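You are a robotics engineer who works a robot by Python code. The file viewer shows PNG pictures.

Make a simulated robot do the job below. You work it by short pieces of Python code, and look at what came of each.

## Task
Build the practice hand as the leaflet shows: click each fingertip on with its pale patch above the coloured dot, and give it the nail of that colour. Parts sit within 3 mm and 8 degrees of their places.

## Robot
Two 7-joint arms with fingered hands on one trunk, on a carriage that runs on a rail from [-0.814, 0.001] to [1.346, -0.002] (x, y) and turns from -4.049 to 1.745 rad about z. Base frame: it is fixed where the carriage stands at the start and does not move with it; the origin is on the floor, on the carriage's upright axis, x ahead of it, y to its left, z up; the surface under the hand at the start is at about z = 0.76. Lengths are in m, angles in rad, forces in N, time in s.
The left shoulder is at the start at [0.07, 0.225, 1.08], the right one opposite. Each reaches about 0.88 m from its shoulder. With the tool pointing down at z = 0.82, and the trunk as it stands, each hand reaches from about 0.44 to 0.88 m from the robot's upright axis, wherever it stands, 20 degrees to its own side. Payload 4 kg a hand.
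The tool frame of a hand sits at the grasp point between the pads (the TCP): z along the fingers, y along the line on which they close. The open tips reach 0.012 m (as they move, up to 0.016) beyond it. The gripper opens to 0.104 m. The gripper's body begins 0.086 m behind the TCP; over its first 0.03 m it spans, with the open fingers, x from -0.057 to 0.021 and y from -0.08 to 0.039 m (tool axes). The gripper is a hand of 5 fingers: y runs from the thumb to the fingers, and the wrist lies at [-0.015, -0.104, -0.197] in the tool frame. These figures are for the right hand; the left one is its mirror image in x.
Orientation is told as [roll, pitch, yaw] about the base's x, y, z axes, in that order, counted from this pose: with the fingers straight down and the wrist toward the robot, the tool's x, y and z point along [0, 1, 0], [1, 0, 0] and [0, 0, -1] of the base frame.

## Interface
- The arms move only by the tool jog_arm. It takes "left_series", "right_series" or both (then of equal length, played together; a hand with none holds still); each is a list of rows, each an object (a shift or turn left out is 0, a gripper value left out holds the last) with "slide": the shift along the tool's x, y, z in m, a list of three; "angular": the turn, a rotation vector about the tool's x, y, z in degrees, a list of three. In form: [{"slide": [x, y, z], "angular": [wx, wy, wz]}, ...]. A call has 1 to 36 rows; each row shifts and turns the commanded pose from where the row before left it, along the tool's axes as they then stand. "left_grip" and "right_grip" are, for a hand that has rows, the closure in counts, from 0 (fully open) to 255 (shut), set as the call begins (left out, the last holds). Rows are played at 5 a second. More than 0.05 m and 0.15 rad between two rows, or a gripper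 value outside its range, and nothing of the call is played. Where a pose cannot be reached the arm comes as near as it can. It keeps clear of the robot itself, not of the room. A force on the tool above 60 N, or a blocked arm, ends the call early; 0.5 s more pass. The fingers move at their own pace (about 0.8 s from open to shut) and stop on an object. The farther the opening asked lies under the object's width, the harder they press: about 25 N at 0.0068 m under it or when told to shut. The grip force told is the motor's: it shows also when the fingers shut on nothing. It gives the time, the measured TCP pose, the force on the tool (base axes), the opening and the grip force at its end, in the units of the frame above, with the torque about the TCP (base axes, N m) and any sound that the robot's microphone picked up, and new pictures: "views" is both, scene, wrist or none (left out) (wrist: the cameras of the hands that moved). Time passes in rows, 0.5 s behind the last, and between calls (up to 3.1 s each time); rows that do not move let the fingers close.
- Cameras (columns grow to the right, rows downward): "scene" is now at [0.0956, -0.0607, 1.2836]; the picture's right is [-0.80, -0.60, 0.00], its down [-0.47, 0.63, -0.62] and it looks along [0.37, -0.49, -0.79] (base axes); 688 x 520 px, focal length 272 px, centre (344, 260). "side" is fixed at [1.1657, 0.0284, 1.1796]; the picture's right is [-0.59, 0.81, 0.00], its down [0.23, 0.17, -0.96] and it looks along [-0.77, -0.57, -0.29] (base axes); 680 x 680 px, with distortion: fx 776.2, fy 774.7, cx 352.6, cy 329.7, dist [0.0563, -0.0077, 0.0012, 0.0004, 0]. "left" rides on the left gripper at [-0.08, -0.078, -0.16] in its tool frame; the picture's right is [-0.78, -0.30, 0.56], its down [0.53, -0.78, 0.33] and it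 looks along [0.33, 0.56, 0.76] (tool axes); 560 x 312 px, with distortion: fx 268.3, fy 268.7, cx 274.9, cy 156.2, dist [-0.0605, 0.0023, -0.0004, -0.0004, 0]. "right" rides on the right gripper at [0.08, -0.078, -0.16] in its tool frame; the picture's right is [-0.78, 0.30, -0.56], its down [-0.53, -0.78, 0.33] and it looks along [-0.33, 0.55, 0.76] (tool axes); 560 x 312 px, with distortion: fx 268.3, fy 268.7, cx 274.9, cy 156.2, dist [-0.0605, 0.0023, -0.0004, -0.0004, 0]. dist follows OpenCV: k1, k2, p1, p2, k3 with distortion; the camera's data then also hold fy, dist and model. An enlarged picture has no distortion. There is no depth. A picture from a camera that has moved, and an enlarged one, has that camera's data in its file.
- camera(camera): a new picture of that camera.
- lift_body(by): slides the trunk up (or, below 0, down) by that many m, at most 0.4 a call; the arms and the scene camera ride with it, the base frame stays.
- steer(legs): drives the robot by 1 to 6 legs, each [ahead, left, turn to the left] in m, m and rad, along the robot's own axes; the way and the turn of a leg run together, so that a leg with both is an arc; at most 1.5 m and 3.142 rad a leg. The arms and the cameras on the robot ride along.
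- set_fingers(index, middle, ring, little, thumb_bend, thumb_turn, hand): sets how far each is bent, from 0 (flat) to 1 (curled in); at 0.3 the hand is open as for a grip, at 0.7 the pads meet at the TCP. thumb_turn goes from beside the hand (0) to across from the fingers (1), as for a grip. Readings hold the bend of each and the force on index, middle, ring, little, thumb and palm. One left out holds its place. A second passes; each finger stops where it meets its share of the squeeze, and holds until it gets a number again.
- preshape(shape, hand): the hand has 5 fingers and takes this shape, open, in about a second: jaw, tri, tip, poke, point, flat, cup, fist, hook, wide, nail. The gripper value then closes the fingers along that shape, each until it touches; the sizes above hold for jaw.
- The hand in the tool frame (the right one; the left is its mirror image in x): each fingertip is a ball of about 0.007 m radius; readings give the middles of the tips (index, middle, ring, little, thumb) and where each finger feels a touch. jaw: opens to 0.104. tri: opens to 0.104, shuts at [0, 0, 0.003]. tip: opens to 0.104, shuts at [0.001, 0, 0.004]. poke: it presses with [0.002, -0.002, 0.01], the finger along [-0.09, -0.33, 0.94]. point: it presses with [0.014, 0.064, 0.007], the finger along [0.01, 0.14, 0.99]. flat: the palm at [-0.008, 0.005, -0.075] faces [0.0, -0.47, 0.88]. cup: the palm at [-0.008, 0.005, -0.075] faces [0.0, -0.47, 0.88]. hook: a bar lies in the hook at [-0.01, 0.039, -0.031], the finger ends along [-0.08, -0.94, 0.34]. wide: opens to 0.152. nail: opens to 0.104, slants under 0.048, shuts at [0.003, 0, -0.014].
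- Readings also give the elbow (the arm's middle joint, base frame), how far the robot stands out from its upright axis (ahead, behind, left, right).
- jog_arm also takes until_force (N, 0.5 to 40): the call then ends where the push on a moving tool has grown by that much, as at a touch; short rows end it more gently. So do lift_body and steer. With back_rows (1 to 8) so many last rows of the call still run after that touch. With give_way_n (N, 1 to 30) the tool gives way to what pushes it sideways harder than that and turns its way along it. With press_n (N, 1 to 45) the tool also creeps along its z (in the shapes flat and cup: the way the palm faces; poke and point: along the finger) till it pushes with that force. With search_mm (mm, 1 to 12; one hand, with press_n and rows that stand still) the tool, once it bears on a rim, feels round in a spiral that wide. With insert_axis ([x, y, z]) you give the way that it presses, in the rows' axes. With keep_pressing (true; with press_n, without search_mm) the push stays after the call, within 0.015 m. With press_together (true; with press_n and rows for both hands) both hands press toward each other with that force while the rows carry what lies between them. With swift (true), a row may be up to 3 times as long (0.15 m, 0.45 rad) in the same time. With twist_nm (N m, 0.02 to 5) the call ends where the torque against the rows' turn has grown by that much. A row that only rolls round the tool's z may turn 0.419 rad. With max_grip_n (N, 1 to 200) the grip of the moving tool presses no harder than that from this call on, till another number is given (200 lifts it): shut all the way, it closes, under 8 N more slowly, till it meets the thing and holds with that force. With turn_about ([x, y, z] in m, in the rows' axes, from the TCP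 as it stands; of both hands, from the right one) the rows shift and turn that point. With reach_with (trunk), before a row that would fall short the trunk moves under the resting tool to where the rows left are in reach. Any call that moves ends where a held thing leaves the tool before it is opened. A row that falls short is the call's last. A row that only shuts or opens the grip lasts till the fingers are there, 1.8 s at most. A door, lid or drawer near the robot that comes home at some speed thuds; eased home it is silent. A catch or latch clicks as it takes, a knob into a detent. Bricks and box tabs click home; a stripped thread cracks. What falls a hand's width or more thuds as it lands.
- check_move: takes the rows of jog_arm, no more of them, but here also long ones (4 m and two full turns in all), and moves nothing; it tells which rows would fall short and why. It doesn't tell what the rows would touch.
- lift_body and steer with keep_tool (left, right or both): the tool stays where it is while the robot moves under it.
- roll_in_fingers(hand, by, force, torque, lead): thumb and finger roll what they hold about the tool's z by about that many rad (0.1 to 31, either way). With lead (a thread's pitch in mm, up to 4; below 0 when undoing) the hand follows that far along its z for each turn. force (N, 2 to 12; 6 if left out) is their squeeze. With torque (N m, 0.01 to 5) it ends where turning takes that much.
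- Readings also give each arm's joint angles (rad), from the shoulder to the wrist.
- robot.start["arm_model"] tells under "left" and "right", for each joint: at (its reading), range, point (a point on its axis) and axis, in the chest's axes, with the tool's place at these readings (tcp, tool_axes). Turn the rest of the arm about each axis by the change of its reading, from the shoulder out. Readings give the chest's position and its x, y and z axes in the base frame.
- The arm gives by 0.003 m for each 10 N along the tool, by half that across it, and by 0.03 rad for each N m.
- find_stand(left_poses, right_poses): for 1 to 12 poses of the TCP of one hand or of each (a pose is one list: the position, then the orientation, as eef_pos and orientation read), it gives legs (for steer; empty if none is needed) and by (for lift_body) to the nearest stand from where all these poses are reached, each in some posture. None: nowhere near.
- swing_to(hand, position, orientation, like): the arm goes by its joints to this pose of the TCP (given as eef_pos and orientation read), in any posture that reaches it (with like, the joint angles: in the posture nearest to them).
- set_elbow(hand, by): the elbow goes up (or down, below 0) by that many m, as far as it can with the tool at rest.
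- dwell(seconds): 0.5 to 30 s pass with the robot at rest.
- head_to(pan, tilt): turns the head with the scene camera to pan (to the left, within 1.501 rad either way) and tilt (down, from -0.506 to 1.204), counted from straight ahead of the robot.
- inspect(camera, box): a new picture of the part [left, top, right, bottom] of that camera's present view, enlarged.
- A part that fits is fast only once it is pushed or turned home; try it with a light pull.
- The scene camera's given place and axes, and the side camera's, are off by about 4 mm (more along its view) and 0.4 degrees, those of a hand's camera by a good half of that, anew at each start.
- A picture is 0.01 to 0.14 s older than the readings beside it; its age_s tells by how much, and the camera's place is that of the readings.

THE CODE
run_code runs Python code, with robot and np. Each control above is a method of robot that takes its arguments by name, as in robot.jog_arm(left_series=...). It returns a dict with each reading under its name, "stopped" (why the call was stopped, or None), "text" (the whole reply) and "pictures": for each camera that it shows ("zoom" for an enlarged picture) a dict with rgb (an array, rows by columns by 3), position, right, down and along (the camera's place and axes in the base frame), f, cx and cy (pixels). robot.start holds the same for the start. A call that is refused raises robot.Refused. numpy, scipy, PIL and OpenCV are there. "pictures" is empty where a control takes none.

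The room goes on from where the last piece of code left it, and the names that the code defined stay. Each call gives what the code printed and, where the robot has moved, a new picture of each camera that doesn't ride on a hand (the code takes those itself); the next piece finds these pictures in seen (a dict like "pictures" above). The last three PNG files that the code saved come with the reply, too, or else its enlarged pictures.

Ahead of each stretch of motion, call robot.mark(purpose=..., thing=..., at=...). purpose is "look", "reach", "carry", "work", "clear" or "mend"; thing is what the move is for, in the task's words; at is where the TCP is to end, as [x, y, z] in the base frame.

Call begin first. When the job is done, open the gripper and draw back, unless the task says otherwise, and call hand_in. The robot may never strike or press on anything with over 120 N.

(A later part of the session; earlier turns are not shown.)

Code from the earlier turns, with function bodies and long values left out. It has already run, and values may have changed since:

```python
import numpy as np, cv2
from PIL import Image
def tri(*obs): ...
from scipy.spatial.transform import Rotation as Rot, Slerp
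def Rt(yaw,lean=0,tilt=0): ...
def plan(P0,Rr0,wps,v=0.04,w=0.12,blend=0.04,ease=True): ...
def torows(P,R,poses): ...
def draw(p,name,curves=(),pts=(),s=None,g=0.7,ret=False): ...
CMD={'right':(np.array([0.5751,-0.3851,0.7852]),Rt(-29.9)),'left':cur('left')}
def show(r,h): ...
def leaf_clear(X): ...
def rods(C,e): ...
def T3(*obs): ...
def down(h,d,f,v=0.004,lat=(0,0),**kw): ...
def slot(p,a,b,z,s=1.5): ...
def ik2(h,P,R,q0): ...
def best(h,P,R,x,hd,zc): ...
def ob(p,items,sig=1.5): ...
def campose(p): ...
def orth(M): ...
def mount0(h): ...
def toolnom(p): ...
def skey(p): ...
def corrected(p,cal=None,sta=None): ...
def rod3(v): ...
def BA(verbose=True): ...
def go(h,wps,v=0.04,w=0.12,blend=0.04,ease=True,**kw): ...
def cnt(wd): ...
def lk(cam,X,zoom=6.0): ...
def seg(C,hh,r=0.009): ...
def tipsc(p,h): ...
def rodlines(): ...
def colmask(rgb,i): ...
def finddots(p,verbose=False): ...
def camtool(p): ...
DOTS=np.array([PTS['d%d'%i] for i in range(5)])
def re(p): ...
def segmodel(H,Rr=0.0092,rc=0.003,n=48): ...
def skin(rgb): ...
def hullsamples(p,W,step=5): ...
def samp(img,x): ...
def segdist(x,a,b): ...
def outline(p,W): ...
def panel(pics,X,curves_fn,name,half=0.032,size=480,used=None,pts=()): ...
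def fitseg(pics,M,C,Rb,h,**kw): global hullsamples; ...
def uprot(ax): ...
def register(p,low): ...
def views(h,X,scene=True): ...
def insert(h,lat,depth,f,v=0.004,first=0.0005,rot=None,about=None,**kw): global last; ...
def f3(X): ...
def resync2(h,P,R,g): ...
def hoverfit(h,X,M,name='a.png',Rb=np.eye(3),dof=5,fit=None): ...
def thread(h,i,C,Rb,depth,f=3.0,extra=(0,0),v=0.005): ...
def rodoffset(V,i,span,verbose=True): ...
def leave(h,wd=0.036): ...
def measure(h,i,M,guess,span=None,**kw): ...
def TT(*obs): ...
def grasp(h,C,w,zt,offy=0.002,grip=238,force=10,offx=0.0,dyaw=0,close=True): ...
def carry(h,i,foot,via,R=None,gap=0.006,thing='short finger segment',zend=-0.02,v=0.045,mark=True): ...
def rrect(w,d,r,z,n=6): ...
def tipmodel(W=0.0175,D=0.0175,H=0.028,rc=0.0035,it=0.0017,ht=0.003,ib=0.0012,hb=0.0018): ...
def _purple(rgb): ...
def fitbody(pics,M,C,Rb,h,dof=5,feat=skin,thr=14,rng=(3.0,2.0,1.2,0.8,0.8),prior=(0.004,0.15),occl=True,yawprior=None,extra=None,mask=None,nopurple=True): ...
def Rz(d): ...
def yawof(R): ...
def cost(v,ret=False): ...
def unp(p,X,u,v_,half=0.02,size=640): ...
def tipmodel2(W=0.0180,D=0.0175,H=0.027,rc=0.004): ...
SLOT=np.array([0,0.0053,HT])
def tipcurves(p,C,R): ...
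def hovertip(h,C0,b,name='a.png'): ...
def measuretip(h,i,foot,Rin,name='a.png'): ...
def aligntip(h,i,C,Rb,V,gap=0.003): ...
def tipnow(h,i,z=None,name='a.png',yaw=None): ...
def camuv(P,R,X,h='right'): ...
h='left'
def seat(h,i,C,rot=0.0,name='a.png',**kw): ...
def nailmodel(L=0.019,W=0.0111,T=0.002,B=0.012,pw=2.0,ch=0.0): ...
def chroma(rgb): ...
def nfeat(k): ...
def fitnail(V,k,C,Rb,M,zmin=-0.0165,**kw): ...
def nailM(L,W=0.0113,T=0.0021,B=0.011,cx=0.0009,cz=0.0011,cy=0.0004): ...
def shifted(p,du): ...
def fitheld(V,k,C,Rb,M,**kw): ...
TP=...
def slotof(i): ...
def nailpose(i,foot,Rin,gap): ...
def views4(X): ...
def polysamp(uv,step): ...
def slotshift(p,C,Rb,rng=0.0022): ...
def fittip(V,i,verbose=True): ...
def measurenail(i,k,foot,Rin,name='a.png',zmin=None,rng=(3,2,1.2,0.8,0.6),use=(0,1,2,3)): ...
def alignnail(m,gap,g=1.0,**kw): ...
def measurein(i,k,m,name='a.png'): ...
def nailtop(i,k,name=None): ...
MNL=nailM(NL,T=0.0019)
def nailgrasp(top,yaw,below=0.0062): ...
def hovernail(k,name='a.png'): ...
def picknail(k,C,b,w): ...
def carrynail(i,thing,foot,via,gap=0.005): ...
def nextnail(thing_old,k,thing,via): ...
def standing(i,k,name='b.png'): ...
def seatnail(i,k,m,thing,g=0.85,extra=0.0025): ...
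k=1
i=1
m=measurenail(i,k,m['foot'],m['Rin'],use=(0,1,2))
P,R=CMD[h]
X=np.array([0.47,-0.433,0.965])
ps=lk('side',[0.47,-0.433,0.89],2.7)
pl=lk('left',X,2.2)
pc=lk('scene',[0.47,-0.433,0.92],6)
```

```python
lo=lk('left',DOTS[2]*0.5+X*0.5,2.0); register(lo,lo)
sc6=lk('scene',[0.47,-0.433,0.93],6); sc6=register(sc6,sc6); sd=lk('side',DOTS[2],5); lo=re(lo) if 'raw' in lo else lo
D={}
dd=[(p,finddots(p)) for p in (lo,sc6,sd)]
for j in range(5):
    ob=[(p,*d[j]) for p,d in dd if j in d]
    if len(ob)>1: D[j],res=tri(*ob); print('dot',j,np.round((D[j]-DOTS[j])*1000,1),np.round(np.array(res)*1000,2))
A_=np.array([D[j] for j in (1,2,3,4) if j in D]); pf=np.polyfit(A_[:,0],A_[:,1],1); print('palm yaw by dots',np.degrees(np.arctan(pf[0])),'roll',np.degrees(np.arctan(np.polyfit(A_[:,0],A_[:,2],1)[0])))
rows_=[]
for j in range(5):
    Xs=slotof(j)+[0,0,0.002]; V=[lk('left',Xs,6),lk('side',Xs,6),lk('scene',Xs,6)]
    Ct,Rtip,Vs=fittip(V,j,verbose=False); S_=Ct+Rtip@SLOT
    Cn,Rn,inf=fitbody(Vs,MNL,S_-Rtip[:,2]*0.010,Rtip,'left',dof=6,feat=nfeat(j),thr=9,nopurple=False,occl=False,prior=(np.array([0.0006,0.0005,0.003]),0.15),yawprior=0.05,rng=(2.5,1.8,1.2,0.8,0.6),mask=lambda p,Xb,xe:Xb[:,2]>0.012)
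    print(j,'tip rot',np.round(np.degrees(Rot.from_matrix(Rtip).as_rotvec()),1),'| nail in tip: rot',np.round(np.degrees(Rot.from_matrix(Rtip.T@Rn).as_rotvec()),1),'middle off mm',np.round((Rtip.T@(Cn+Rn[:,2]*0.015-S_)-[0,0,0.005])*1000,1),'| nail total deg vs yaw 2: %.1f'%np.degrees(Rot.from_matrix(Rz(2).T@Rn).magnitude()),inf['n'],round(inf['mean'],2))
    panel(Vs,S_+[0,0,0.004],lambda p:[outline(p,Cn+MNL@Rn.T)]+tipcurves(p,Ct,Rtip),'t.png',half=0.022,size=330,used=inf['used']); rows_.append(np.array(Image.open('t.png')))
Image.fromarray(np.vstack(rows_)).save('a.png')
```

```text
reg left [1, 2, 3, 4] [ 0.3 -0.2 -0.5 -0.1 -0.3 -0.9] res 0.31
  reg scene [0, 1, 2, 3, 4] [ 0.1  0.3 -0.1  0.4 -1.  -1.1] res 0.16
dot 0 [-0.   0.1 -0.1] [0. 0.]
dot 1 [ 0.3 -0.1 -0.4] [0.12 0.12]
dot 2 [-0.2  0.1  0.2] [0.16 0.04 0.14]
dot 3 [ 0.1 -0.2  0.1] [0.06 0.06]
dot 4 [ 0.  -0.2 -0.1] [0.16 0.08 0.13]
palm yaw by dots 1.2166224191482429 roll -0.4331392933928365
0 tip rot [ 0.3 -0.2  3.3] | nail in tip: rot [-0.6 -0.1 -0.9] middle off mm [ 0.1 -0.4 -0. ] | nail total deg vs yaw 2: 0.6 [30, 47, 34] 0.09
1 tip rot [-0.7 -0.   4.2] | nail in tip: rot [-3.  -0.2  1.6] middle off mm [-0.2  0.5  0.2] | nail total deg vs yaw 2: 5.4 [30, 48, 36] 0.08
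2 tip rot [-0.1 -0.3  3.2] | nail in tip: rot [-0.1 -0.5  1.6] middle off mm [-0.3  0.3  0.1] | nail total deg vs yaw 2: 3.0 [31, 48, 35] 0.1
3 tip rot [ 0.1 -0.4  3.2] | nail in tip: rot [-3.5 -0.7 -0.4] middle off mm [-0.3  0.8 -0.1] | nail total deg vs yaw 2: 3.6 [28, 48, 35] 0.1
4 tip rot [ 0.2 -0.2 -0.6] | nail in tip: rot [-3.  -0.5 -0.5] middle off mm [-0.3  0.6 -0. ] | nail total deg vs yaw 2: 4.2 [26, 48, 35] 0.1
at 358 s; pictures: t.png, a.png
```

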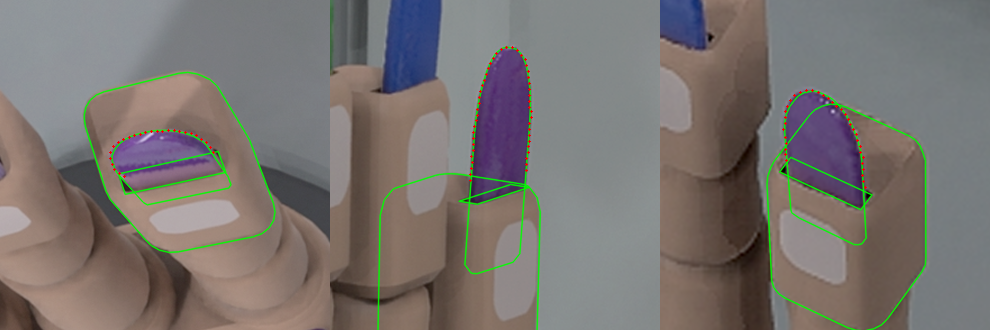

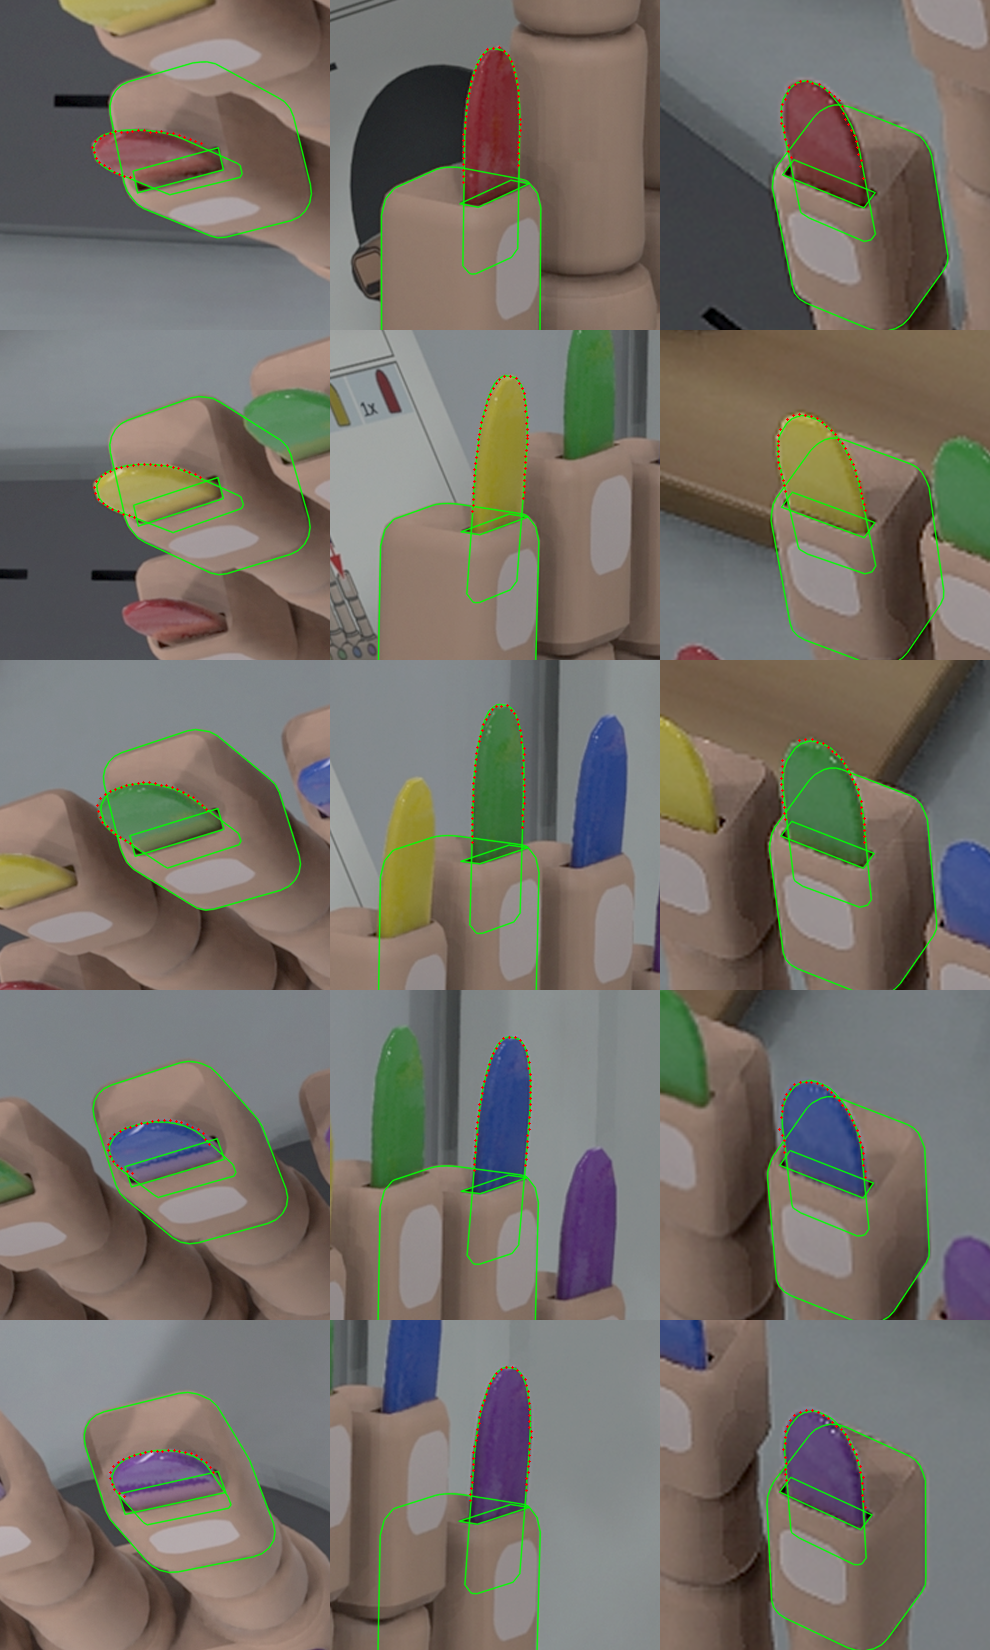

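```python
P,R=CMD['left']; E=np.array([0.66,-0.38,1.16])
robot.mark(purpose='clear',thing='practice hand',at=f3(E))
rows=torows(P,R,plan(P,R,[(P+[0.02,0.005,0.04],R),(E,Rt(-80,0,-7))],0.04,0.1,0.04))
t=robot.check_move(left_series=rows)['text']; assert 'every row is in reach' in t,t[:300]
last=robot.jog_arm(left_series=rows,right_series=[{'slide':[0,0,0]}]*len(rows),left_grip=0,right_grip=0); show(last,'left'); show(last,'right')
ps=lk('side',[0.47,-0.433,0.89],2.7); draw(ps,'a.png')
pc=lk('scene',[0.47,-0.433,0.90],5); draw(pc,'b.png')
```

```text
t 359.5 stop None | pos [0.6611, -0.3791, 1.1603] ori [ -0.23  -6.93 -79.7 ] F [-0.1, 0.8, 0.9] T [0.0, 0.0, -0.04] w 0.0985 gf 0.0 ff [0.1, 0.1, 0.0, 0.0, 0.0, 0.0] elb [0.7346, 0.0391, 1.2363] cz 1.2633
t 359.5 stop None | pos [0.0796, -0.5599, 1.0713] ori [ -0.29 -34.89 -12.09] F [0.1, 0.0, 0.2] T [0.06, -0.02, 0.0] w 0.0936 gf 0.1 ff [0.0, 0.0, 0.0, 0.0, 0.0, 0.0] elb [-0.3222, -0.2997, 1.2615] cz 1.2633
at 361 s; pictures: scene, side, a.png, b.png
```

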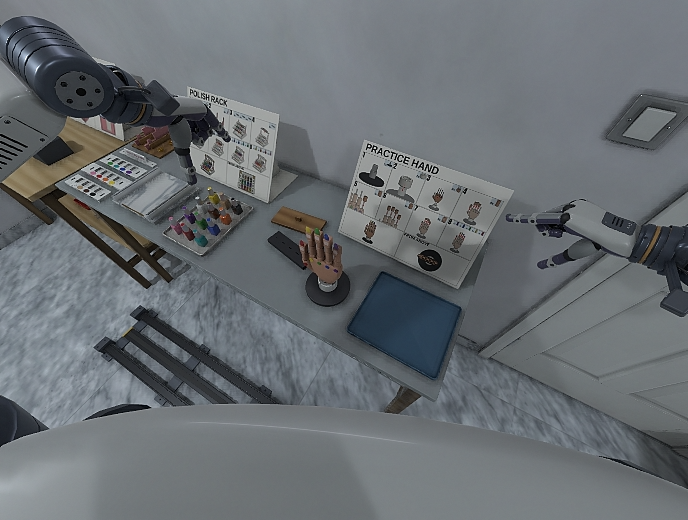

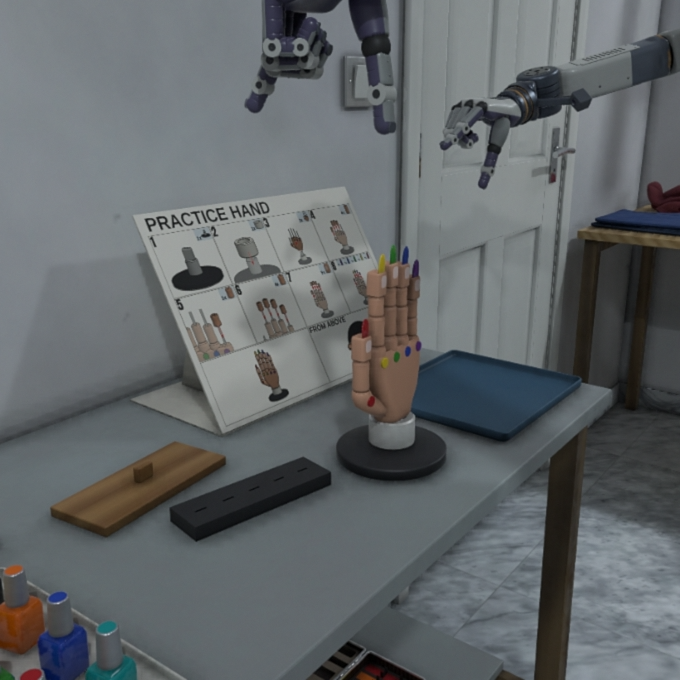

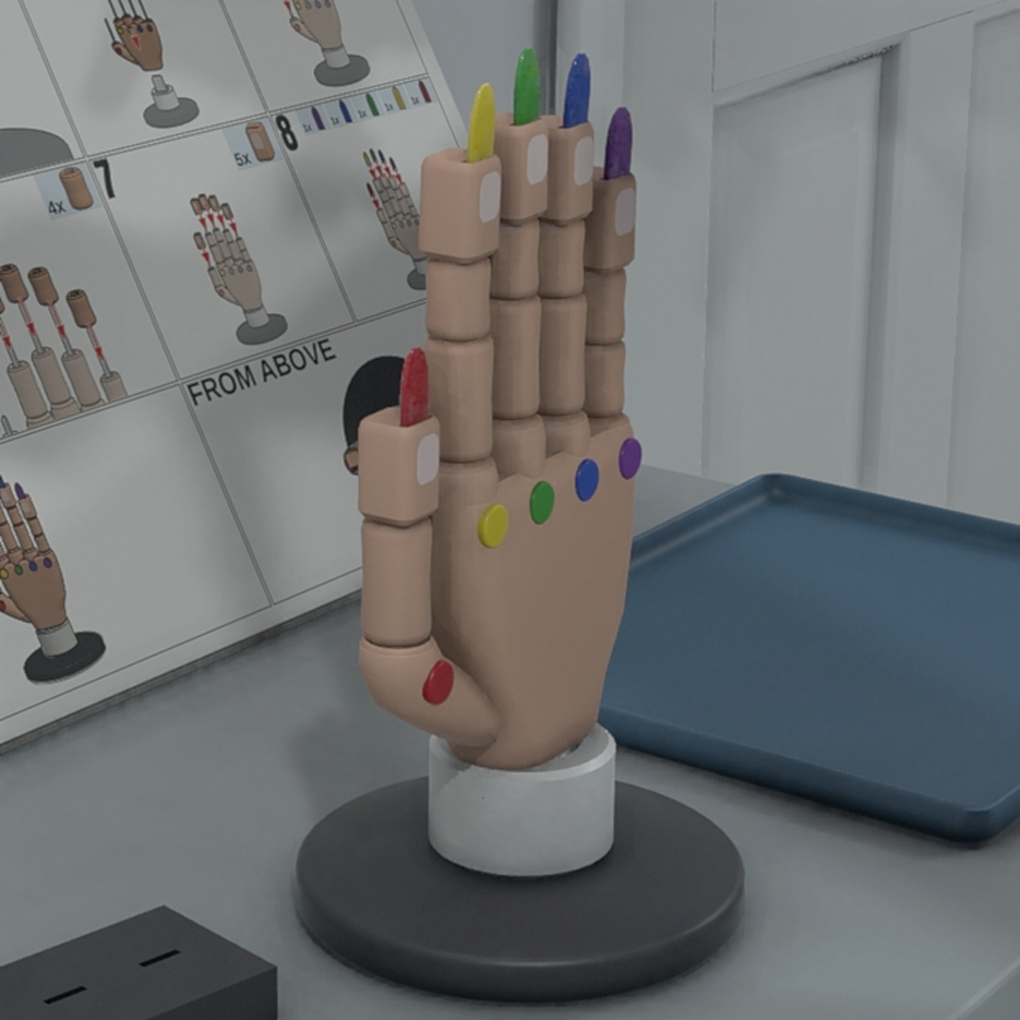

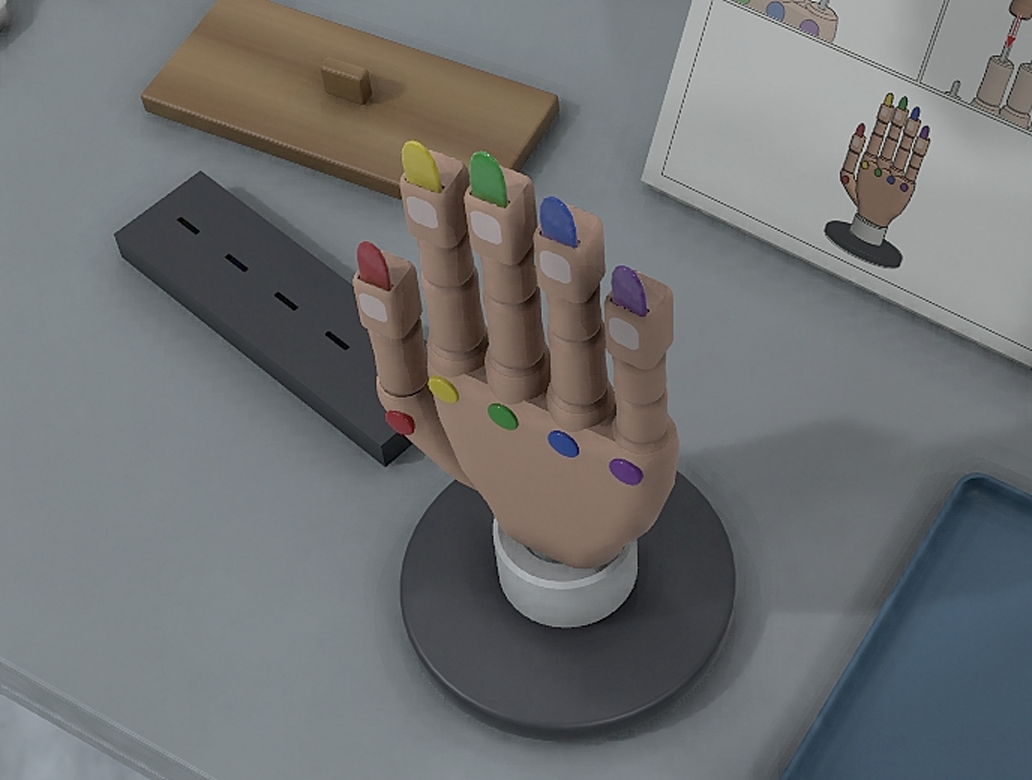

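Request:
hand_in()

```text
Handed in.
```

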